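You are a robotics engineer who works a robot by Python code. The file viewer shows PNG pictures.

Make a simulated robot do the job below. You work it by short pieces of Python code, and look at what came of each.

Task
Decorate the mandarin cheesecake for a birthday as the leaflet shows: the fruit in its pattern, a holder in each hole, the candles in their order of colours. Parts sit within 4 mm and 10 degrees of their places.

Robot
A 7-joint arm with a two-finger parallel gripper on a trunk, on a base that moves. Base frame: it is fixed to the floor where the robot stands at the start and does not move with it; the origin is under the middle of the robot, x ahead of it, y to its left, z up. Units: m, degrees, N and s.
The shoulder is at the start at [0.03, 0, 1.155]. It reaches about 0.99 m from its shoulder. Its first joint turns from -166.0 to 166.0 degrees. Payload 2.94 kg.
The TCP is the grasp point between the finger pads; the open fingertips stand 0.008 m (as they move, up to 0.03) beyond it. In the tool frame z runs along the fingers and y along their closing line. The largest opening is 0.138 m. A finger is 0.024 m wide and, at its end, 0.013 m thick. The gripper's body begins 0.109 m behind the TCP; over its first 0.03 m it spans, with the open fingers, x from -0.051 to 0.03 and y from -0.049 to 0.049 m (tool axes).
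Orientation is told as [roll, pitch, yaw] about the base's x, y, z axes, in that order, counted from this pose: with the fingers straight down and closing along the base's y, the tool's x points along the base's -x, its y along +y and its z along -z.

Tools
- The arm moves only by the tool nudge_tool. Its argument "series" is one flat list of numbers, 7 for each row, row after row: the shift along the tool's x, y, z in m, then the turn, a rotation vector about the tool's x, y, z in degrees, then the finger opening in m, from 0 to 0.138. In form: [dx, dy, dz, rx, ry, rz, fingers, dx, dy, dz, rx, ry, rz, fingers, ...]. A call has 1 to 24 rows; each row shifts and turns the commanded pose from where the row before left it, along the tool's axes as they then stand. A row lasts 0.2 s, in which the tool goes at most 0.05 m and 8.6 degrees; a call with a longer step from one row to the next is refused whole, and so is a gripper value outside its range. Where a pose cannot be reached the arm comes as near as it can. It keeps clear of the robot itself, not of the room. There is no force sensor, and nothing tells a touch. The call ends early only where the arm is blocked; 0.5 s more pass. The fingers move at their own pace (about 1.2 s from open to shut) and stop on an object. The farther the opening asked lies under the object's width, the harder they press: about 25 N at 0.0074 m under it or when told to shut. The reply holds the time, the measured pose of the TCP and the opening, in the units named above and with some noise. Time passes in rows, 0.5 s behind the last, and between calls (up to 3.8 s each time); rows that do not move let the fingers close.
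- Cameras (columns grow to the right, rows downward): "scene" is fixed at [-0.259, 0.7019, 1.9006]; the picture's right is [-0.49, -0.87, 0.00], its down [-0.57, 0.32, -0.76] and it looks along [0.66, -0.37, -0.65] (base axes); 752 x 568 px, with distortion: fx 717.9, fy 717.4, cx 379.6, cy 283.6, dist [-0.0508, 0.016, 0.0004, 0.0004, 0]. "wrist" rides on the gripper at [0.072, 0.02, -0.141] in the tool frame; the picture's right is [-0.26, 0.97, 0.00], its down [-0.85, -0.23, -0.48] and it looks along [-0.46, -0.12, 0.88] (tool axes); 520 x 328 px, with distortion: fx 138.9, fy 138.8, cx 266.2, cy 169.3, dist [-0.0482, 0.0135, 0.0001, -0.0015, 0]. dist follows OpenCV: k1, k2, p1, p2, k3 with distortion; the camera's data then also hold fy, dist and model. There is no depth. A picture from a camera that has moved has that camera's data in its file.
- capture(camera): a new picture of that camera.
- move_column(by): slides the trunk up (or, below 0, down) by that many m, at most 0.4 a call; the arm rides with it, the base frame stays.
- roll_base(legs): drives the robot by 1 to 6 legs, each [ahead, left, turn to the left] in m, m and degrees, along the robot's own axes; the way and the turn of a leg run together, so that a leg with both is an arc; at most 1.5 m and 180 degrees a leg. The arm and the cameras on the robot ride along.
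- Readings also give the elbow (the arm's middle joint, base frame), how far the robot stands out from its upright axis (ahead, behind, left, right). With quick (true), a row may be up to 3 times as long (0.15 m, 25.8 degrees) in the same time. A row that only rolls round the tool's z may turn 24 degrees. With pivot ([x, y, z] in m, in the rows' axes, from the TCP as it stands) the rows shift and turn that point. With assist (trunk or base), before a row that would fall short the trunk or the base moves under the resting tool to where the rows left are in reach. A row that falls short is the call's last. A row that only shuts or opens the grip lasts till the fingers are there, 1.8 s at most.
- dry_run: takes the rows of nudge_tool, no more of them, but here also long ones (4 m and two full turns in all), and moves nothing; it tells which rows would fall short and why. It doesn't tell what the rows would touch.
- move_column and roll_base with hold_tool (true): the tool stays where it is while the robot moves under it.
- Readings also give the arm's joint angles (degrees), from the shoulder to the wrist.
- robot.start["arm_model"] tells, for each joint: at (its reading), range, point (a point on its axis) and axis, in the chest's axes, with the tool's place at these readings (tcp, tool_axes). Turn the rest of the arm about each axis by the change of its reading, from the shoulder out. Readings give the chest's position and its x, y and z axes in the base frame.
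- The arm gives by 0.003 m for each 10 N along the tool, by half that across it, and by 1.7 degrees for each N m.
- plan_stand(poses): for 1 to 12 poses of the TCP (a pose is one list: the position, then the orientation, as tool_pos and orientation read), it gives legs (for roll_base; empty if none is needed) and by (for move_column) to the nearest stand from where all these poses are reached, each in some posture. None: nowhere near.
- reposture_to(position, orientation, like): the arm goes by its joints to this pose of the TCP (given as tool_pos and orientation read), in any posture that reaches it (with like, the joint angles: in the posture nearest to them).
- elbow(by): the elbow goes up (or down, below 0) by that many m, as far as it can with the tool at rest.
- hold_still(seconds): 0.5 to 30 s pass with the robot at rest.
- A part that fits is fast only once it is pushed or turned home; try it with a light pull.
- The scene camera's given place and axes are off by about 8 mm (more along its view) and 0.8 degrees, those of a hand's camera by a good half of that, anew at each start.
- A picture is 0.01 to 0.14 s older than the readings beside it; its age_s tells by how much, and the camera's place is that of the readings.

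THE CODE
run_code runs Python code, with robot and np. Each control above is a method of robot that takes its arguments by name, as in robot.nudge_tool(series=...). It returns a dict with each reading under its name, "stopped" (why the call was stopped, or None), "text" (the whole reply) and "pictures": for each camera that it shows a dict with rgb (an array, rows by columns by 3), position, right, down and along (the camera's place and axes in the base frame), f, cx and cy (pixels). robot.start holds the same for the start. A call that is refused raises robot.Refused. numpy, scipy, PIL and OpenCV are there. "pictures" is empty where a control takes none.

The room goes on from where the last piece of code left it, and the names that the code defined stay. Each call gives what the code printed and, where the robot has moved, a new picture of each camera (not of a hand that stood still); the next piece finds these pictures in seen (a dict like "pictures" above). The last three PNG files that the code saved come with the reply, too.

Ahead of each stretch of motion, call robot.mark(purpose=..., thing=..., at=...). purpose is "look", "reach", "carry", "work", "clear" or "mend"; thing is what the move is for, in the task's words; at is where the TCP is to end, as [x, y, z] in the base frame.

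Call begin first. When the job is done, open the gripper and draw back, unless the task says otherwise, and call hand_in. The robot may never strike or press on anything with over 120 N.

Request:
begin()

```text
The code runs in /workdir/runs/start0.
time_s: 0.0
tool_pos: [0.4241, -0.0803, 1.2051]
orientation: [0.1, 0.0, 0.1]
gripper_width: 0.1379
joint angles: [-25.5, 3.8, -39.2, 98.3, 2.5, 78.7, -14.1]
elbow: [0.0854, 0.0024, 1.5087]
trunk travel left (down, up): [-0.375, 0.079]
robot x, y, heading: [-0.0001, 0.0035, -0.2]
stands out: [0.476, 0.283, 0.283, 0.283]
chest position: [-0.0003, -0.0008, 1.1543]
chest axes: [[1.0, 0.0, 0.0], [0.0, 1.0, 0.0], [0.0, 0.0, 1.0]]
at 0 s; pictures: scene, wrist
```

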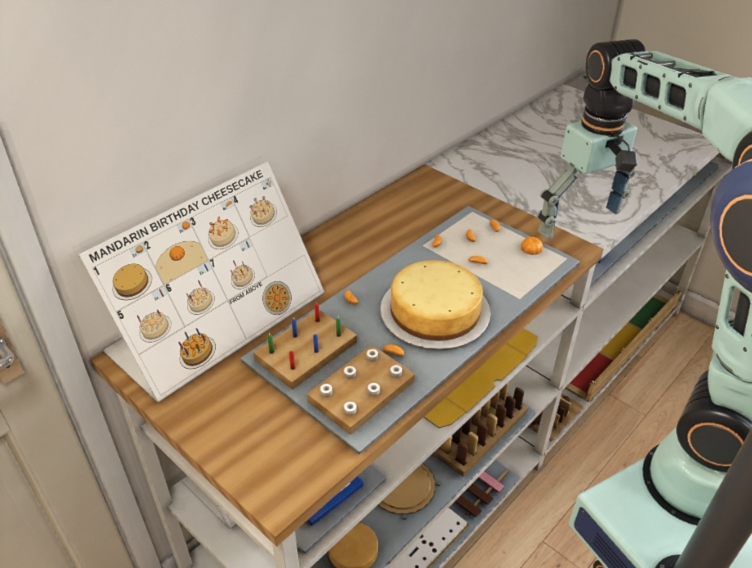

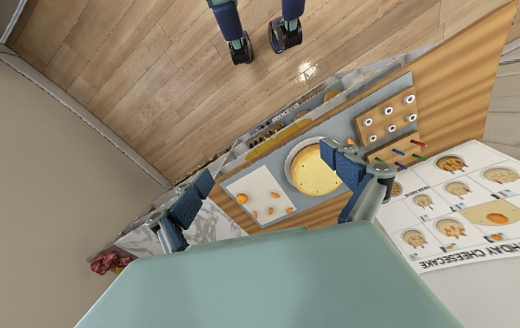

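```python
from PIL import Image
import cv2, json
print(robot.start.keys())
for k,v in robot.start.items():
    if k!='pictures': print(k, v)
for c,p in robot.start['pictures'].items():
    print(c,{k:(v if k!='rgb' else v.shape) for k,v in p.items()})
def crop(rgb,box,s,name):
    im=Image.fromarray(rgb).crop(box); im=im.resize((int(im.width*s),int(im.height*s)),Image.BICUBIC); im.save(name)
S0=robot.start['pictures']['scene']
crop(S0['rgb'],(70,150,340,410),5,'leaf.png')
crop(S0['rgb'],(230,190,590,460),4,'tray.png')
```

```text
dict_keys(['stopped', 'text', 'time_s', 'tool_pos', 'orientation', 'gripper_width', 'joint angles', 'elbow', 'trunk travel left (down, up)', 'robot x, y, heading', 'stands out', 'chest position', 'chest axes', 'pictures', 'arm_model'])
stopped None
text time_s: 0.0
tool_pos: [0.4241, -0.0803, 1.2051]
orientation: [0.1, 0.0, 0.1]
gripper_width: 0.1379
joint angles: [-25.5, 3.8, -39.2, 98.3, 2.5, 78.7, -14.1]
elbow: [0.0854, 0.0024, 1.5087]
trunk travel left (down, up): [-0.375, 0.079]
robot x, y, heading: [-0.0001, 0.0035, -0.2]
stands out: [0.476, 0.283, 0.283, 0.283]
chest position: [-0.0003, -0.0008, 1.1543]
chest axes: [[1.0, 0.0, 0.0], [0.0, 1.0, 0.0], [0.0, 0.0, 1.0]]
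time_s 0.0
tool_pos [0.4241, -0.0803, 1.2051]
orientation [0.1, 0.0, 0.1]
gripper_width 0.1379
joint angles [-25.5, 3.8, -39.2, 98.3, 2.5, 78.7, -14.1]
elbow [0.0854, 0.0024, 1.5087]
trunk travel left (down, up) [-0.375, 0.079]
robot x, y, heading [-0.0001, 0.0035, -0.2]
stands out [0.476, 0.283, 0.283, 0.283]
chest position [-0.0003, -0.0008, 1.1543]
chest axes [[1.0, 0.0, 0.0], [0.0, 1.0, 0.0], [0.0, 0.0, 1.0]]
arm_model {'at': [-25.51, 3.84, -39.15, 98.3, 2.47, 78.71, -14.06], 'range': [[-164.0, 164.0], [-84.0, 118.0], [-147.0, 147.0], [2.0, 147.0], [-164.0, 164.0], [-115.0, 115.0], [-172.0, 172.0]], 'point': [[0.03, 0.0, -0.14], [0.03, 0.0, 0.0], [0.0365, 0.0031, 0.1078], [0.0849, 0.0023, 0.3574], [0.1983, -0.0246, 0.369], [0.4247, -0.0813, 0.3225], [0.4248, -0.0813, 0.2525]], 'axis': [[0.0, 0.0, -1.0], [-0.4307, 0.9025, 0.0], [0.0604, 0.0288, 0.9978], [0.2345, 0.9712, -0.0422], [0.9513, -0.2382, -0.1954], [0.2429, 0.97, 0.0], [0.0003, 0.0, -1.0]], 'slides': [False, False, False, False, False, False, False], 'tcp': [0.4248, -0.0813, 0.0505], 'tool_axes': [[-1.0, 0.0, -0.0003], [0.0, 1.0, 0.0], [0.0003, 0.0, -1.0]]}
scene {'position': array([-0.259 ,  0.7019,  1.9006]), 'right': array([-0.4906, -0.8714,  0.    ]), 'down': array([-0.5661,  0.3188, -0.7602]), 'along': array([ 0.6624, -0.373 , -0.6497]), 'f': 717.9, 'cx': 379.6, 'cy': 283.6, 'fy': 717.4, 'dist': array([-0.0508,  0.016 ,  0.0004,  0.0004,  0.    ]), 'model': 'radial', 'age_s': 0.12, 'rgb': (568, 752, 3)}
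wrist {'position': array([ 0.3529, -0.0605,  1.3467]), 'right': array([2.622e-01, 9.651e-01, 3.000e-04]), 'down': array([ 0.8486, -0.2307,  0.4761]), 'along': array([ 0.4594, -0.1245, -0.8795]), 'f': 138.9, 'cx': 266.2, 'cy': 169.3, 'fy': 138.8, 'dist': array([-0.0482,  0.0135,  0.0001, -0.0015,  0.    ]), 'model': 'radial', 'age_s': 0.113, 'rgb': (328, 520, 3)}
at 0 s; pictures: leaf.png, tray.png
```

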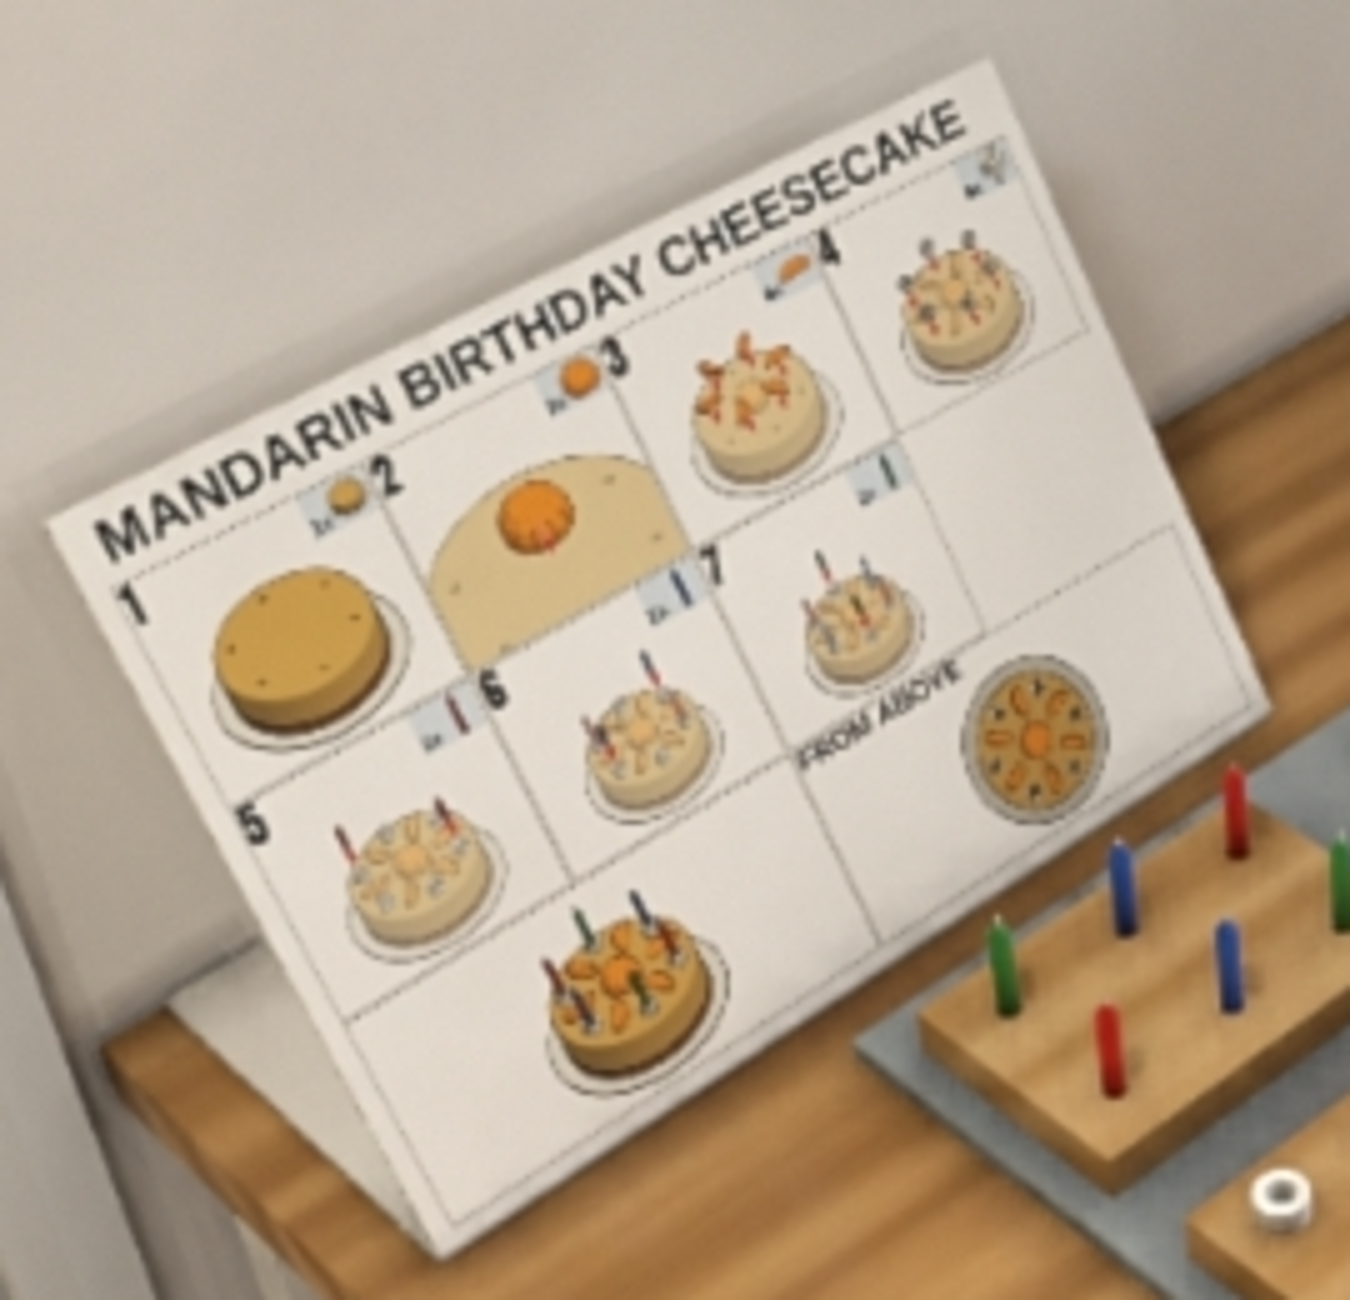

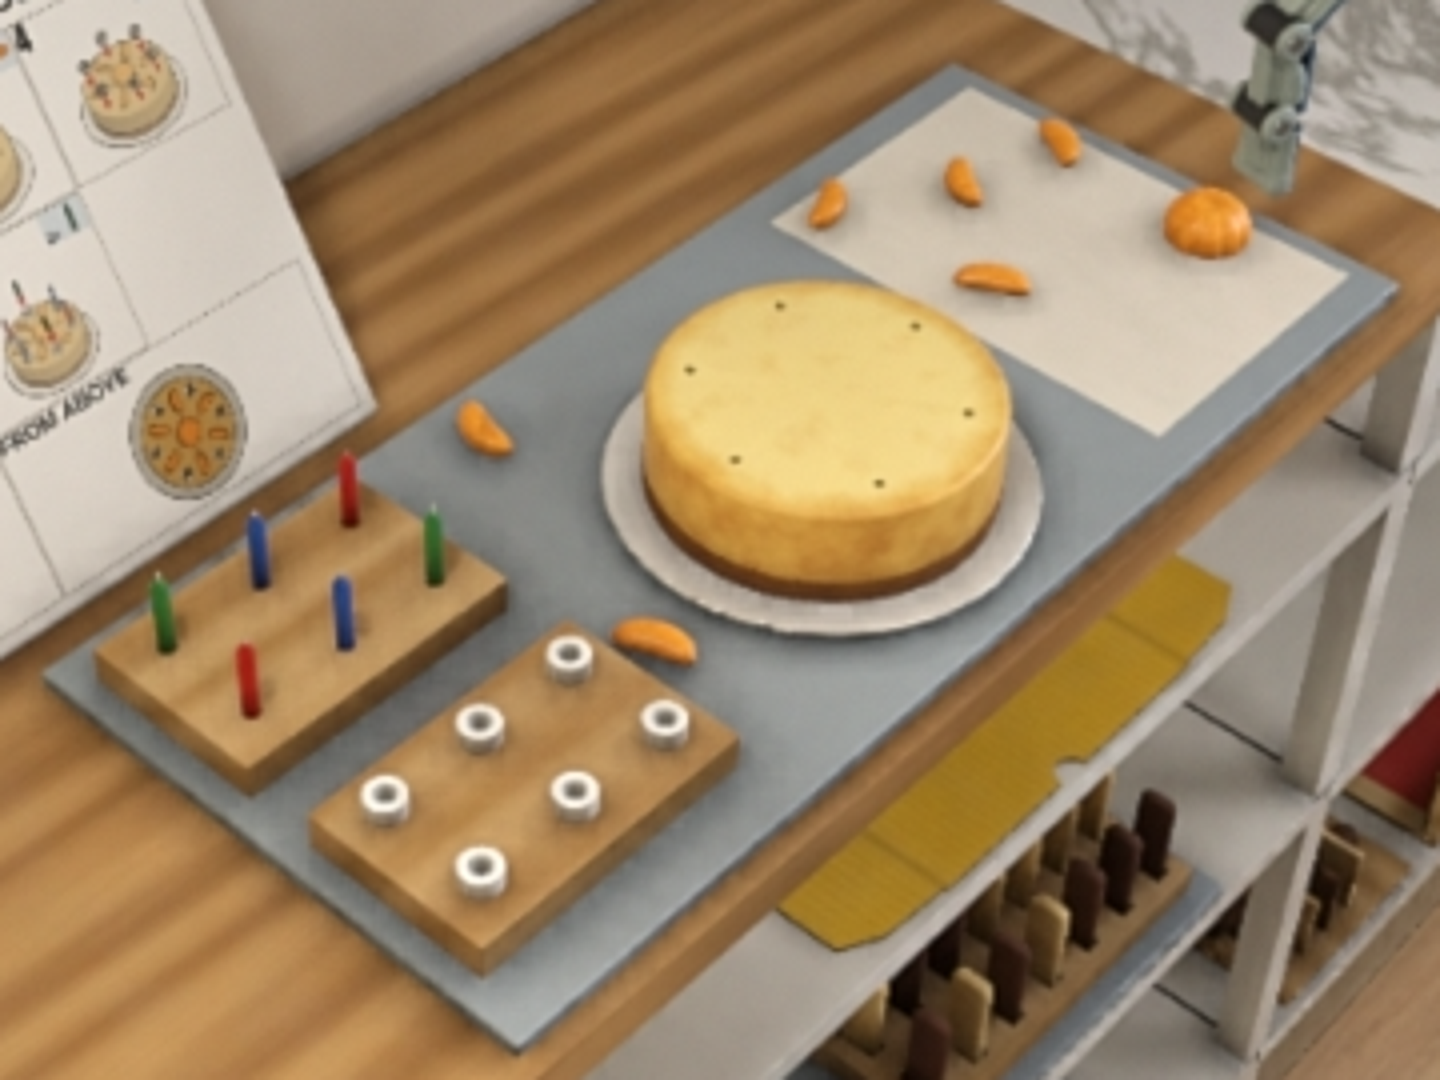

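```python
def avg(cam,n=12):
    ims=[];
    for i in range(n):
        r=robot.capture(camera=cam); p=r['pictures'][cam]; ims.append(p['rgb'].astype(np.float32))
    q=dict(p); q['rgb']=np.clip(np.mean(ims,0)+.5,0,255).astype(np.uint8); q['f32']=np.mean(ims,0); q['r']={k:v for k,v in r.items() if k!='pictures'}
    return q,ims
SA,ims=avg('scene',16)
print(np.std(np.array(ims),0).mean(), SA['r'])
WA,ims2=avg('wrist',10)
# rectify leaflet
src=np.float32([[70+47/5,150+520/5],[70+990/5,150+58/5],[70+1270/5,150+708/5],[70+441/5,150+1260/5]])-0.5
dst=np.float32([[0,0],[1600,0],[1600,1130],[0,1130]])
H=cv2.getPerspectiveTransform(src,dst)
L=cv2.warpPerspective(SA['f32'],H,(1600,1130),flags=cv2.INTER_LANCZOS4)
Image.fromarray(np.clip(L,0,255).astype(np.uint8)).save('leaf.png')
crop(WA['rgb'],(200,70,520,290),5,'w.png')
```

```text
0.7314931 {'stopped': None, 'text': 'taken', 'taken': ''}
at 0 s; pictures: leaf.png, w.png
```

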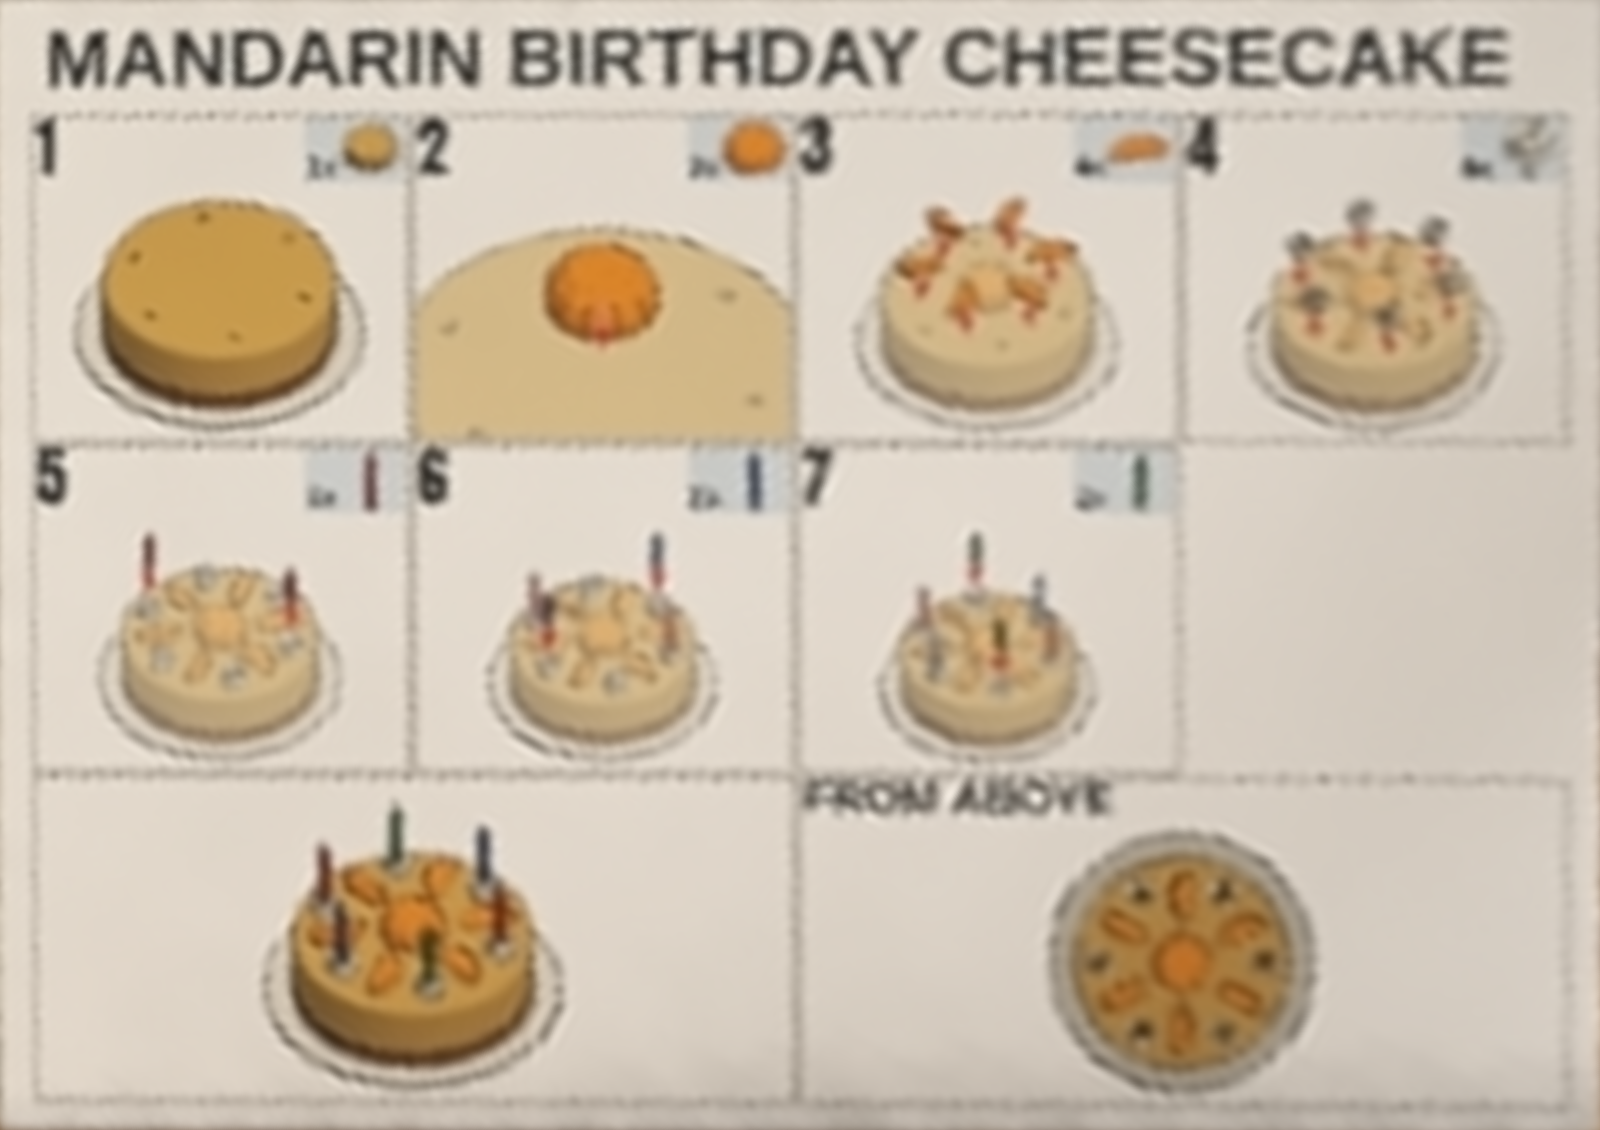

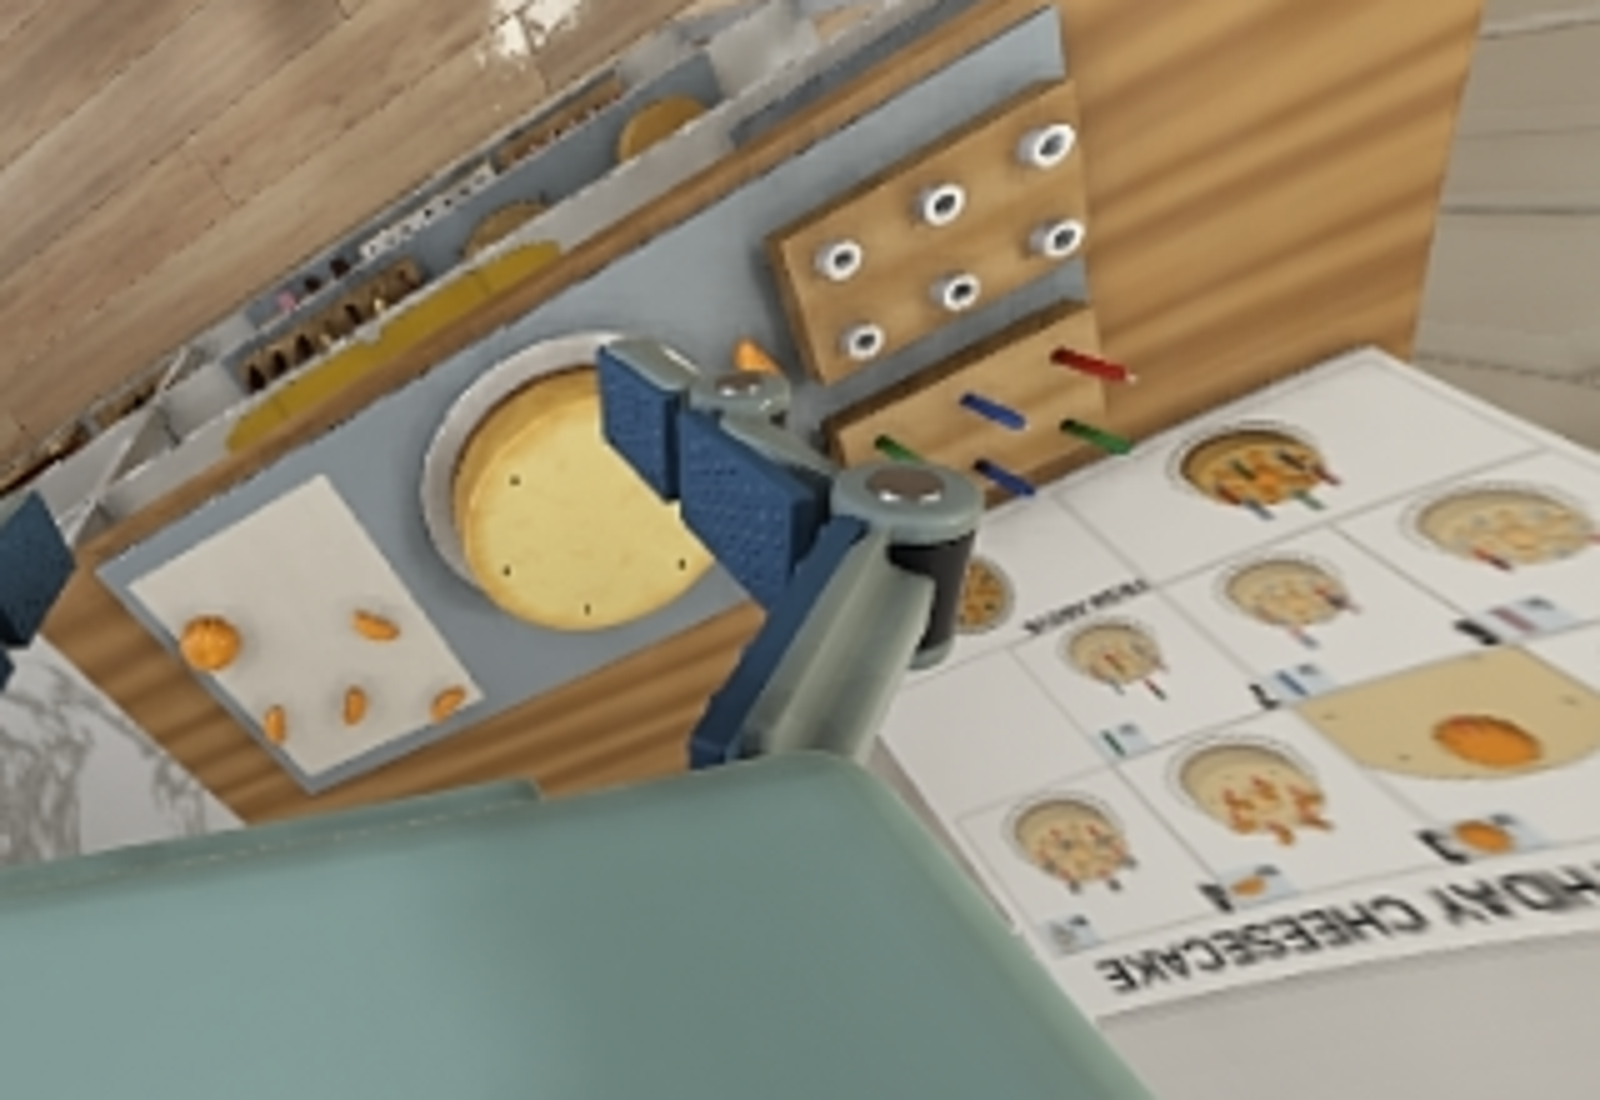

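```python
from scipy.spatial.transform import Rotation as Rot
from scipy.optimize import least_squares
np.set_printoptions(precision=4,suppress=True,linewidth=160)
def Kof(p): return np.array([[p['f'],0,p['cx']],[0,p['fy'],p['cy']],[0,0,1.]])
def Rof(p):
    M=np.array([p['right'],p['down'],p['along']],float).T
    U,s,Vt=np.linalg.svd(M); return U@Vt
def ray(p,uv):
    uv=np.array(uv,float).reshape(-1,1,2)
    n=cv2.undistortPointsIter(uv,Kof(p),np.array(p['dist'],float),None,None,(3,100,1e-10)).reshape(-1,2)
    d=np.c_[n,np.ones(len(n))]@Rof(p).T
    return d/np.linalg.norm(d,axis=1)[:,None]
def proj(p,X):
    X=np.array(X,float).reshape(-1,3); c=(X-p['position'])@Rof(p)
    x=c[:,0]/c[:,2]; y=c[:,1]/c[:,2]; k1,k2,p1,p2,k3=p['dist']; r2=x*x+y*y
    g=1+k1*r2+k2*r2**2+k3*r2**3
    return np.c_[p['f']*(x*g+2*p1*x*y+p2*(r2+2*x*x))+p['cx'], p['fy']*(y*g+p1*(r2+2*y*y)+2*p2*x*y)+p['cy']]
def onz(p,uv,z):
    d=ray(p,uv); t=(z-p['position'][2])/d[:,2]; return p['position']+d*t[:,None]
def tri(obs):
    A=np.zeros((3,3)); b=np.zeros(3)
    for p,uv in obs:
        d=ray(p,uv)[0]; M=np.eye(3)-np.outer(d,d); A+=M; b+=M@p['position']
    X=np.linalg.solve(A,b)
    return X,[ (proj(p,X)[0]-np.array(uv)).round(1) for p,uv in obs]
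s=lambda x,y:(230+x/4-.5,190+y/4-.5)
w=lambda x,y:(200+x/5-.5,70+y/5-.5)
pairs={'mand':((1208,215),(211,642)),'segA':((1060,142),(275,724)),'segB':((963,181),(354,705)),'segC':((828,203),(448,704)),'segD':((992,278),(376,626)),
'pap1':((970,87),(311,776)),'pap2':((1348,273),(129,584)),'pap3':((1160,435),(326,475)),'pap4':((772,222),(485,697)),
'h1':((969,413),(515,481)),'h2':((915,326),(507,571)),'h3':((780,306),(587,608)),'h4':((690,370),(682,565)),
'H1':((665,717),(840,259)),'H2':((575,790),(942,203)),'H3':((481,866),(1050,145)),'H4':((569,654),(863,341)),'H5':((479,722),(958,291)),'H6':((385,794),(1061,238)),
'mat':((517,1050),(1058,5)),'mat2':((1397,288),(97,570)),'redb':((251,712),(1058,357)),'blueb':((346,645),(968,402)),'greenb':((166,648),(1068,428))}
for k,(a,b) in pairs.items():
    print(k,*tri([(SA,s(*a)),(WA,w(*b))]))
Image.fromarray(np.clip(L,0,255).astype(np.uint8)).crop((1030,810,1340,1110)).resize((1240,1200),Image.BICUBIC).save('above.png')
```

```text
mand [ 0.7155 -0.262   0.8836] [array([3.7, 3.5]), array([1.5, 2.3])]
segA [ 0.8499 -0.2527  0.8548] [array([1.6, 3.2]), array([0.5, 1.8])]
segB [ 0.8351 -0.1683  0.8652] [array([1.6, 3.2]), array([0.5, 1.8])]
segC [ 0.8516 -0.0815  0.8705] [array([1.3, 3.1]), array([0.5, 1.7])]
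segD [ 0.7407 -0.1234  0.8742] [array([2.3, 3.3]), array([0.9, 1.9])]
pap1 [ 0.9331 -0.2412  0.8514] [array([0.8, 2.4]), array([0.2, 1.3])]
pap2 [ 0.6379 -0.3033  0.8827] [array([4.4, 2. ]), array([2. , 1.7])]
pap3 [ 0.5841 -0.1235  0.8791] [array([3.2, 2.3]), array([1.4, 1.7])]
pap4 [ 0.857  -0.046   0.8659] [array([1.3, 3.1]), array([0.5, 1.7])]
h1 [0.5913 0.0037 0.9424] [array([2.7, 3. ]), array([1.3, 2.1])]
h2 [ 0.6641 -0.0122  0.9395] [array([2.2, 3.3]), array([1. , 2.1])]
h3 [0.7143 0.0406 0.9382] [array([1.8, 3.3]), array([0.9, 2. ])]
h4 [0.6908 0.1102 0.941 ] [array([1.7, 3.2]), array([0.9, 1.9])]
H1 [0.5086 0.2279 0.9137] [array([3.6, 3.8]), array([1.8, 2.5])]
H2 [0.4896 0.2863 0.9146] [array([3.5, 3.9]), array([1.9, 2.5])]
H3 [0.4717 0.3439 0.9149] [array([3.4, 3.8]), array([1.9, 2.4])]
H4 [0.5673 0.2473 0.912 ] [array([3. , 3.8]), array([1.6, 2.4])]
H5 [0.5485 0.305  0.913 ] [array([3.1, 4. ]), array([1.7, 2.5])]
H6 [0.5297 0.3627 0.9142] [array([3.1, 4. ]), array([1.8, 2.4])]
mat [0.4024 0.3641 0.8793] [array([3.3, 3.1]), array([1.7, 2.1])]
mat2 [ 0.6197 -0.3251  0.8776] [array([4.4, 1.5]), array([2.1, 1.4])]
redb [0.6188 0.3912 0.9001] [array([2.3, 3.6]), array([1.4, 2. ])]
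blueb [0.6371 0.3334 0.9001] [array([2.1, 3.3]), array([1.2, 1.9])]
greenb [0.6781 0.4102 0.9   ] [array([1.8, 3.3]), array([1.2, 1.8])]
at 0 s; pictures: above.png
```

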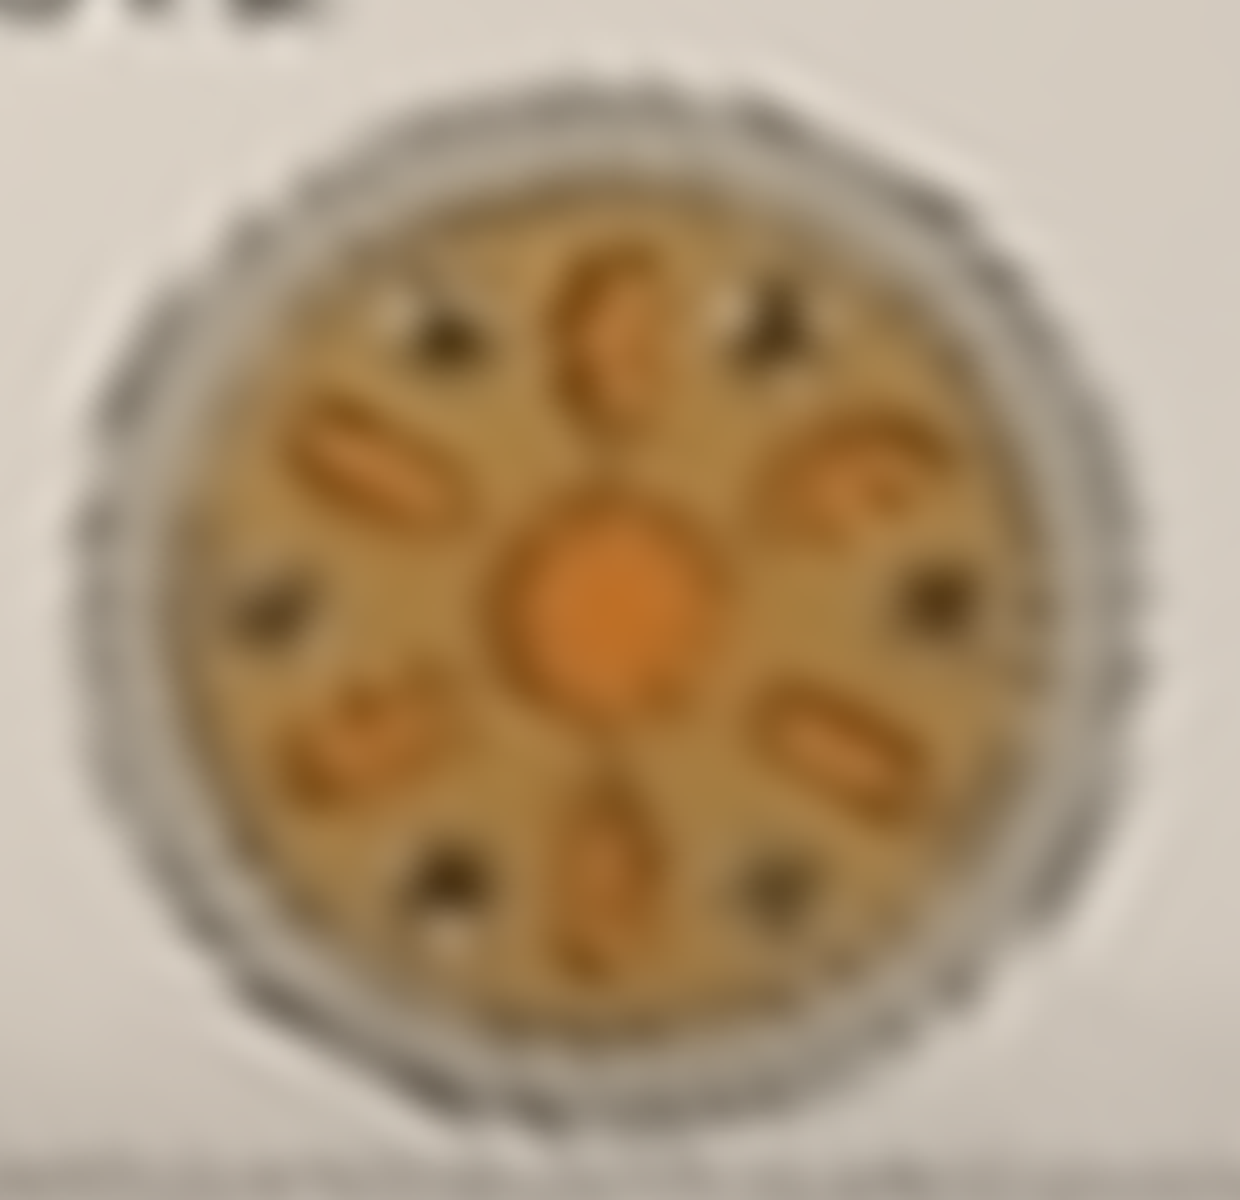

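```python
P=[];
for i in range(8):
    p=robot.capture(camera='wrist')['pictures']['wrist']; P.append(np.r_[p['position'],p['right'],p['along']])
print(np.array(P))
z=0.875
for nm,uv in {'segE':s(485,428),'segF':s(655,640)}.items(): print(nm,onz(SA,uv,0.88))
for nm,uv in {'tablecorner':(277,541),'tab2':(601,249),'tab3':(92,359),'tab4':(426,164)}.items(): print(nm,onz(SA,uv,0.872))
for nm,uv in {'lbl':(70+441/5-.5,150+1260/5-.5),'lbr':(70+1270/5-.5,150+708/5-.5)}.items(): print(nm,onz(SA,uv,0.872))
print(tri([(SA,(70+990/5-.5,150+58/5-.5)),(WA,w(1095,1020))]))
poses=[[0.85,-0.253,0.90,0,0,0],[0.85,-0.253,1.0,0,0,0],[0.85,-0.08,0.9,0,0,0],[0.68,0.41,0.95,0,0,17],[0.68,0.41,1.05,0,0,17],[0.47,0.344,0.93,0,0,17],[0.57,0.05,0.97,0,0,17],[0.57,0.05,1.06,0,0,17]]
print(robot.plan_stand(poses=poses))
print([m for m in dir(robot) if not m.startswith('_')])
```

```text
[[ 0.3529 -0.0605  1.3467  0.2622  0.9651  0.0003  0.4594 -0.1245 -0.8795]
 [ 0.3529 -0.0605  1.3467  0.2622  0.9651  0.0003  0.4594 -0.1245 -0.8795]
 [ 0.3529 -0.0605  1.3467  0.2622  0.9651  0.0003  0.4594 -0.1245 -0.8795]
 [ 0.3529 -0.0605  1.3467  0.2622  0.9651  0.0003  0.4594 -0.1245 -0.8795]
 [ 0.3529 -0.0605  1.3467  0.2622  0.9651  0.0003  0.4594 -0.1245 -0.8795]
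 [ 0.3529 -0.0605  1.3467  0.2622  0.9651  0.0003  0.4594 -0.1245 -0.8795]
 [ 0.3529 -0.0605  1.3467  0.2622  0.9651  0.0003  0.4594 -0.1245 -0.8795]
 [ 0.3529 -0.0605  1.3467  0.2622  0.9651  0.0003  0.4594 -0.1245 -0.8795]]
segE [[0.7748 0.1908 0.88  ]]
segF [[0.5935 0.1909 0.88  ]]
tablecorner [[0.3291 0.5547 0.872 ]]
tab2 [[ 0.6438 -0.4031  0.872 ]]
tab3 [[0.8689 0.7202 0.872 ]]
tab4 [[ 1.168  -0.2478  0.872 ]]
lbl [[0.6981 0.6366 0.872 ]]
lbr [[0.8278 0.2303 0.872 ]]
(array([0.9587, 0.2785, 1.1382]), [array([0.1, 2.6]), array([0.8, 2.1])])
{'stopped': None, 'text': 'legs: None\nby: None', 'legs': None, 'by': None, 'pictures': {}}
['Refused', 'start']
at 0 s; pictures: scene, wrist
```

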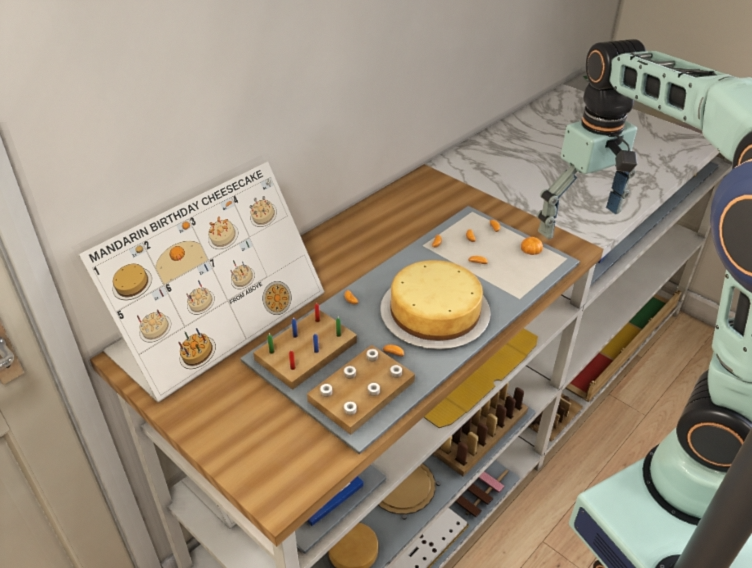

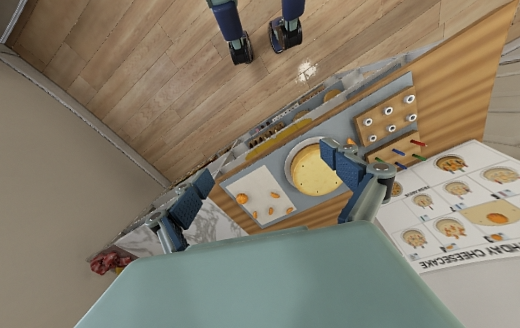

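```python
AM=robot.start['arm_model']
q0=np.array(AM['at']); AX=np.array(AM['axis']); AX/=np.linalg.norm(AX,axis=1)[:,None]; PT=np.array(AM['point']); RG=np.array(AM['range'])
def fk(q,full=False):
    R=np.eye(3); t=np.zeros(3); pts=[]
    for i in range(7):
        Ri=Rot.from_rotvec(AX[i]*np.radians(q[i]-q0[i])).as_matrix()
        pts.append(R@PT[i]+t)
        t=t+R@(PT[i]-Ri@PT[i]); R=R@Ri
    p=R@np.array(AM['tcp'])+t; M=R@np.array(AM['tool_axes']).T
    return (p,M,pts) if full else (p,M)
for e in [2,10,20,30,40,60]:
    q=q0.copy(); q[3]=e; pts=fk(q,True)[2]; print(e,np.linalg.norm(pts[5]-pts[1]))
for i in range(len(poses)):
    print(poses[i],robot.plan_stand(poses=[poses[i]])['text'].replace('\n',' '))
print(robot.plan_stand(poses=poses[:3]+poses[6:])['text'])
print(robot.plan_stand(poses=poses[3:])['text'])
```

```text
2 0.711070017726063
10 0.7132410625019983
20 0.7110696973276374
30 0.7034877264776574
40 0.6905528882887301
60 0.6490586537528616
[0.85, -0.253, 0.9, 0, 0, 0] legs: [[0.3, -0.375, 0.0]] by: 0.0
[0.85, -0.253, 1.0, 0, 0, 0] legs: [[0.3, -0.375, 0.0]] by: 0.0
[0.85, -0.08, 0.9, 0, 0, 0] legs: [[0.225, -0.15, 0.0]] by: 0.0
[0.68, 0.41, 0.95, 0, 0, 17] legs: [[0.15, 0.075, 0.0]] by: 0.0
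[0.68, 0.41, 1.05, 0, 0, 17] legs: [[0.15, 0.075, 0.0]] by: 0.0
[0.47, 0.344, 0.93, 0, 0, 17] legs: [] by: 0.0
[0.57, 0.05, 0.97, 0, 0, 17] legs: [] by: 0.0
[0.57, 0.05, 1.06, 0, 0, 17] legs: [] by: 0.0
legs: [[0.3, -0.375, 0.0]]
by: 0.0
legs: [[0.15, 0.075, 0.0]]
by: 0.0
at 0 s; pictures: scene, wrist
```

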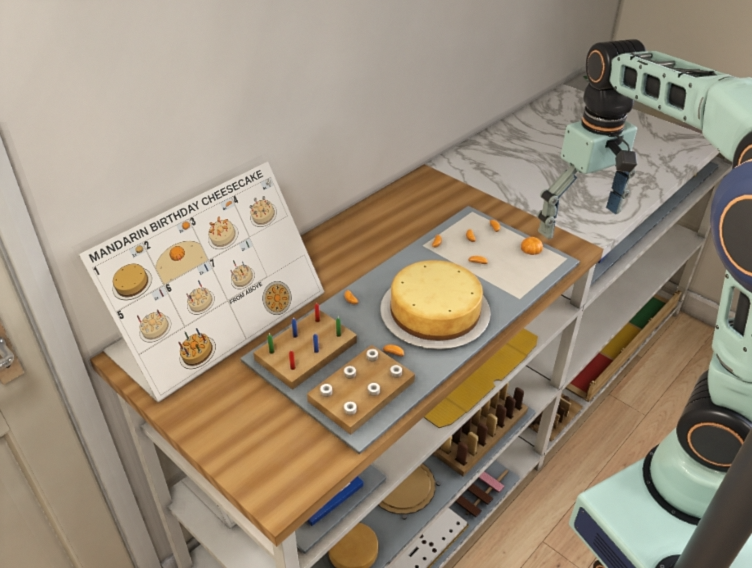

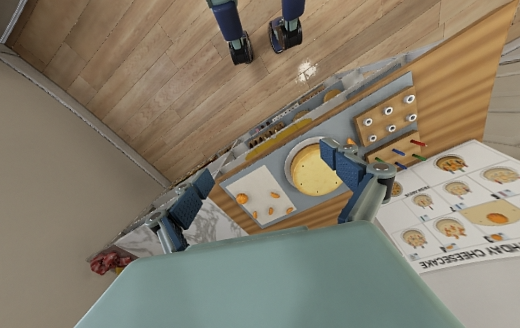

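```python
crop(WA['rgb'],(150,0,400,140),5,'w.png')
crop(SA['rgb'],(500,300,752,568),4,'b.png')
for z in [0.1,0.15,0.2,0.25,0.3]:
    print(z,onz(SA,[(578,497),(571,523),(645,455)],z))
print(proj(WA,[[0.283,0,0.2],[0.2,0.2,0.2],[0.2,-0.2,0.2],[0,0,0.2],[0,0,0.6]]))
```

```text
0.1 [[ 0.4718 -0.3652  0.1   ]
 [ 0.4172 -0.2923  0.1   ]
 [ 0.4825 -0.6409  0.1   ]]
0.15 [[ 0.4515 -0.3356  0.15  ]
 [ 0.3985 -0.2647  0.15  ]
 [ 0.462  -0.6036  0.15  ]]
0.2 [[ 0.4312 -0.3059  0.2   ]
 [ 0.3797 -0.2371  0.2   ]
 [ 0.4414 -0.5663  0.2   ]]
0.25 [[ 0.411  -0.2763  0.25  ]
 [ 0.3609 -0.2095  0.25  ]
 [ 0.4208 -0.529   0.25  ]]
0.3 [[ 0.3907 -0.2467  0.3   ]
 [ 0.3421 -0.1818  0.3   ]
 [ 0.4002 -0.4917  0.3   ]]
[[271.7048  82.1759]
 [297.4809  59.7686]
 [241.156   77.7015]
 [260.4726  32.213 ]
 [256.4232 -13.1295]]
at 0 s; pictures: w.png, b.png
```

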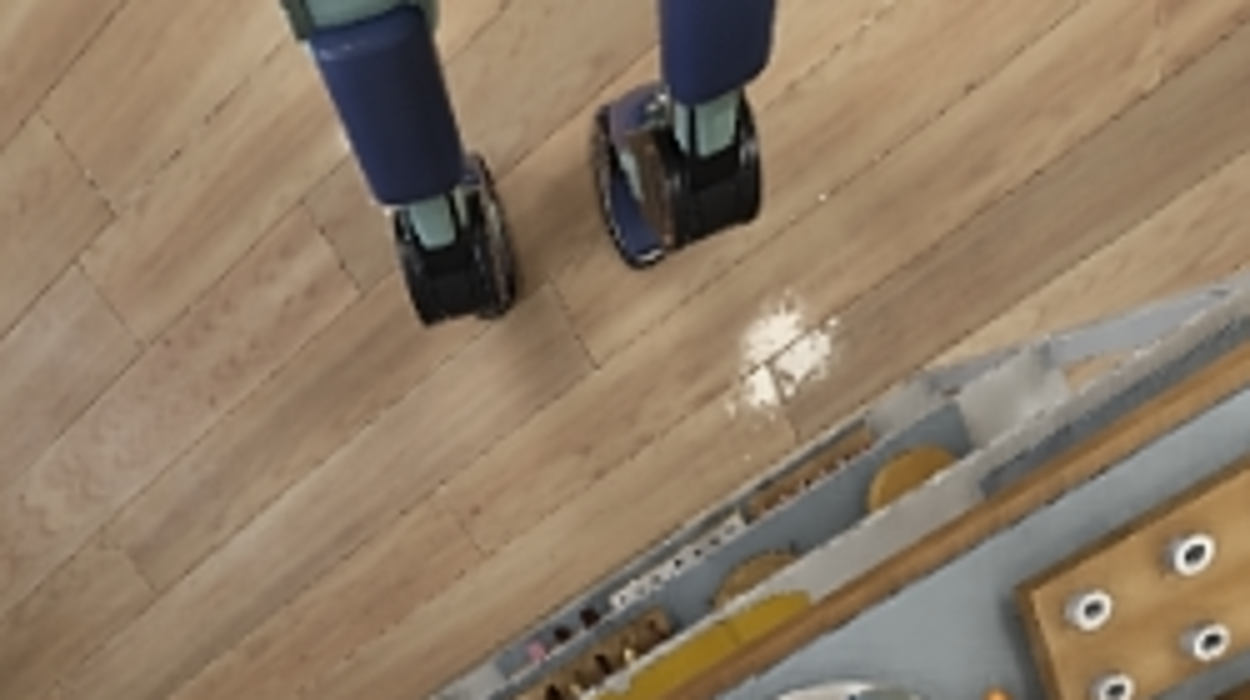

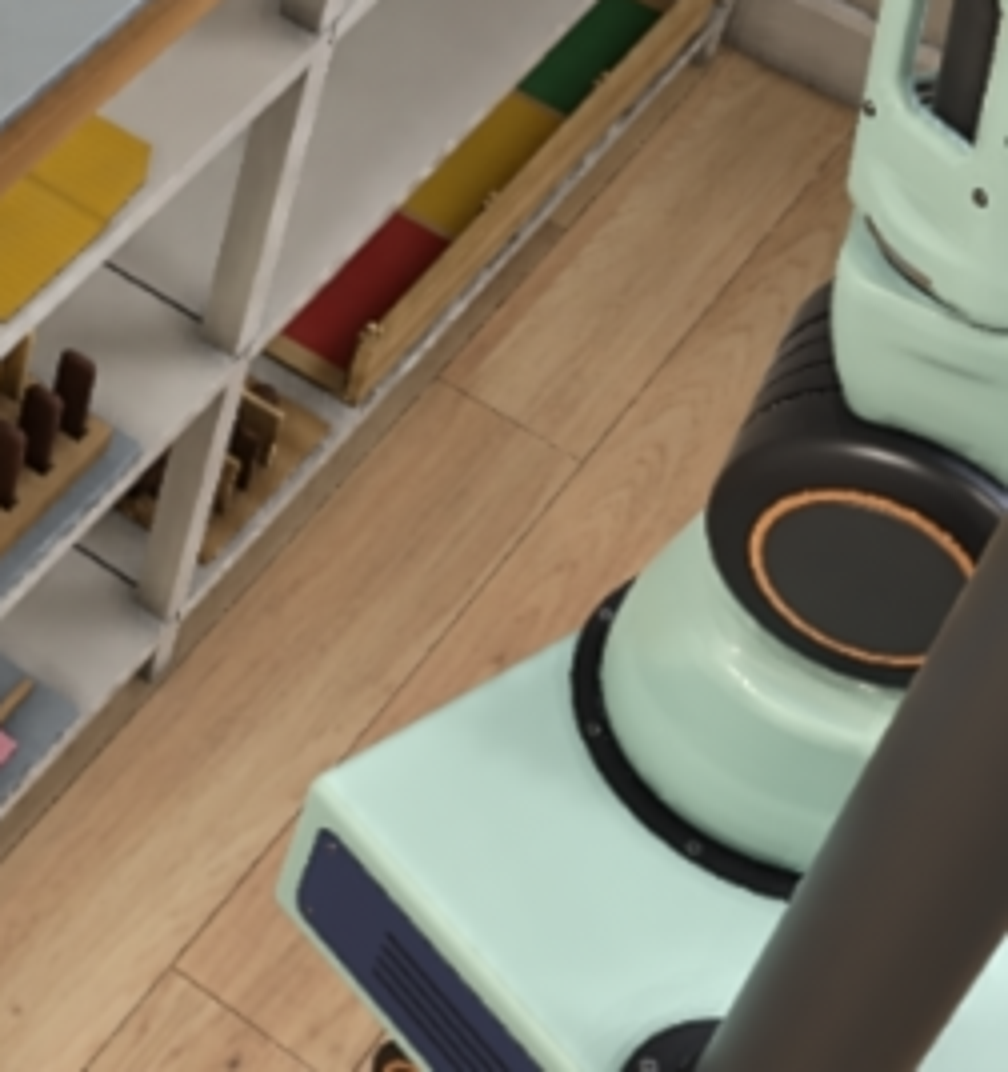

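```python
def adj(p,x):
    q=dict(p); R=Rof(p)@Rot.from_rotvec(x[3:6]).as_matrix()
    q['position']=p['position']+Rof(p)@x[:3]; q['right'],q['down'],q['along']=R.T; return q
names=list(pairs)
X0=np.array([tri([(SA,s(*pairs[k][0])),(WA,w(*pairs[k][1]))])[0] for k in names])
groups=[['pap1','pap2','pap3','pap4','mat','mat2'],['h1','h2','h3','h4'],['H1','H2','H3','H4','H5','H6'],['redb','blueb','greenb']]
def res(x):
    a=adj(SA,x[:6]); b=adj(WA,x[6:12]); X=x[12:].reshape(-1,3)
    r=[(proj(a,X)-[s(*pairs[k][0]) for k in names]).ravel()/0.4,(proj(b,X)-[w(*pairs[k][1]) for k in names]).ravel()/0.4,
       x[:3]/[.005,.005,.009],x[3:6]/np.radians(.5),x[6:9]/.003,x[9:12]/np.radians(.3)]
    for g in groups:
        zz=X[[names.index(k) for k in g],2]; r.append((zz-zz.mean())/0.0007)
    return np.concatenate(r)
o=least_squares(res,np.r_[np.zeros(12),X0.ravel()],loss='soft_l1',x_scale=0.01)
print(o.cost,o.x[:3],np.degrees(o.x[3:6]),o.x[6:9],np.degrees(o.x[9:12]))
for k,X in zip(names,o.x[12:].reshape(-1,3)): print(k,X)
S1=adj(SA,o.x[:6]); zt=o.x[12:].reshape(-1,3)[names.index('pap1'),2]
c=onz(S1,[(277,541),(601,249)],zt-0.003); print(c); t=(c[0]-c[1]); t/=np.linalg.norm(t); n=np.array([t[1],-t[0],0]); print(n,np.degrees(np.arctan2(n[1],n[0])),n@c[0])
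```

```text
12.037867601842757 [ 0.0027  0.0023 -0.0015] [-0.2232  0.5399 -0.032 ] [ 0.0007  0.001  -0.    ] [0.0709 0.0327 0.1167]
mand [ 0.6951 -0.257   0.8983]
segA [ 0.812  -0.2404  0.8818]
segB [ 0.8037 -0.1627  0.8863]
segC [ 0.8233 -0.0804  0.8878]
segD [ 0.7184 -0.122   0.889 ]
pap1 [ 0.8876 -0.2278  0.8808]
pap2 [ 0.63   -0.3089  0.8808]
pap3 [ 0.5737 -0.1282  0.8808]
pap4 [ 0.8312 -0.0472  0.8808]
h1 [0.5785 0.     0.9485]
h2 [ 0.6479 -0.0151  0.9485]
h3 [0.6962 0.0369 0.9484]
h4 [0.6754 0.1047 0.9485]
H1 [0.5009 0.2221 0.9165]
H2 [0.4825 0.2802 0.9166]
H3 [0.4648 0.3376 0.9166]
H4 [0.558  0.2408 0.9164]
H5 [0.5404 0.2982 0.9164]
H6 [0.5224 0.3556 0.9166]
mat [0.3953 0.3583 0.8807]
mat2 [ 0.6073 -0.326   0.8806]
redb [0.6093 0.3831 0.9037]
blueb [0.6266 0.3255 0.9038]
greenb [0.6671 0.4014 0.9038]
[[ 0.3121  0.5472  0.8778]
 [ 0.6187 -0.4052  0.8778]]
[0.9519 0.3064 0.    ] 17.841169905397734 0.4647970460878671
at 0 s; pictures: none, as the robot has not moved
```

```python
LOG=[]
def show(r):
    print({k:r[k] for k in ['stopped','time_s','tool_pos','orientation','gripper_width','joint angles','robot x, y, heading','chest position'] if k in r})
robot.mark(purpose='reach',thing='half mandarin',at=[0.587,0.0,1.205])
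r=robot.roll_base(legs=[[0.149,-0.082,18]]); print(r['text']); LOG.append(r)
V={}
V['w0']=WA; V['s0']=SA
V['w1'],_=avg('wrist',6); V['s1'],_=avg('scene',6)
print({k:v for k,v in V['w1'].items() if k not in('rgb','f32')})
crop(V['w1']['rgb'],(140,20,520,290),4,'w.png')
```

```text
time_s: 1.6
tool_pos: [0.5891, -0.0021, 1.2065]
orientation: [0.0, 0.1, 18.0]
gripper_width: 0.1379
joint angles: [-25.5, 3.9, -39.2, 98.3, 2.5, 78.7, -14.1]
elbow: [0.2401, -0.0234, 1.5123]
trunk travel left (down, up): [-0.375, 0.079]
robot x, y, heading: [0.1648, -0.0571, 17.9]
stands out: [0.476, 0.283, 0.283, 0.283]
chest position: [0.1592, -0.0558, 1.1553]
chest axes: [[0.9508, 0.3098, 0.0001], [-0.3098, 0.9508, 0.0], [-0.0001, 0.0, 1.0]]
{'position': array([ 0.5143, -0.007 ,  1.3469]), 'right': array([-0.0508,  0.9987,  0.0013]), 'down': array([0.8785, 0.044 , 0.4757]), 'along': array([ 0.4751,  0.0253, -0.8796]), 'f': 138.9, 'cx': 266.2, 'cy': 169.3, 'fy': 138.8, 'dist': array([-0.0482,  0.0135,  0.0001, -0.0015,  0.    ]), 'model': 'radial', 'age_s': 0.106, 'r': {'stopped': None, 'text': 'taken', 'taken': ''}}
at 2 s; pictures: scene, wrist, w.png
```

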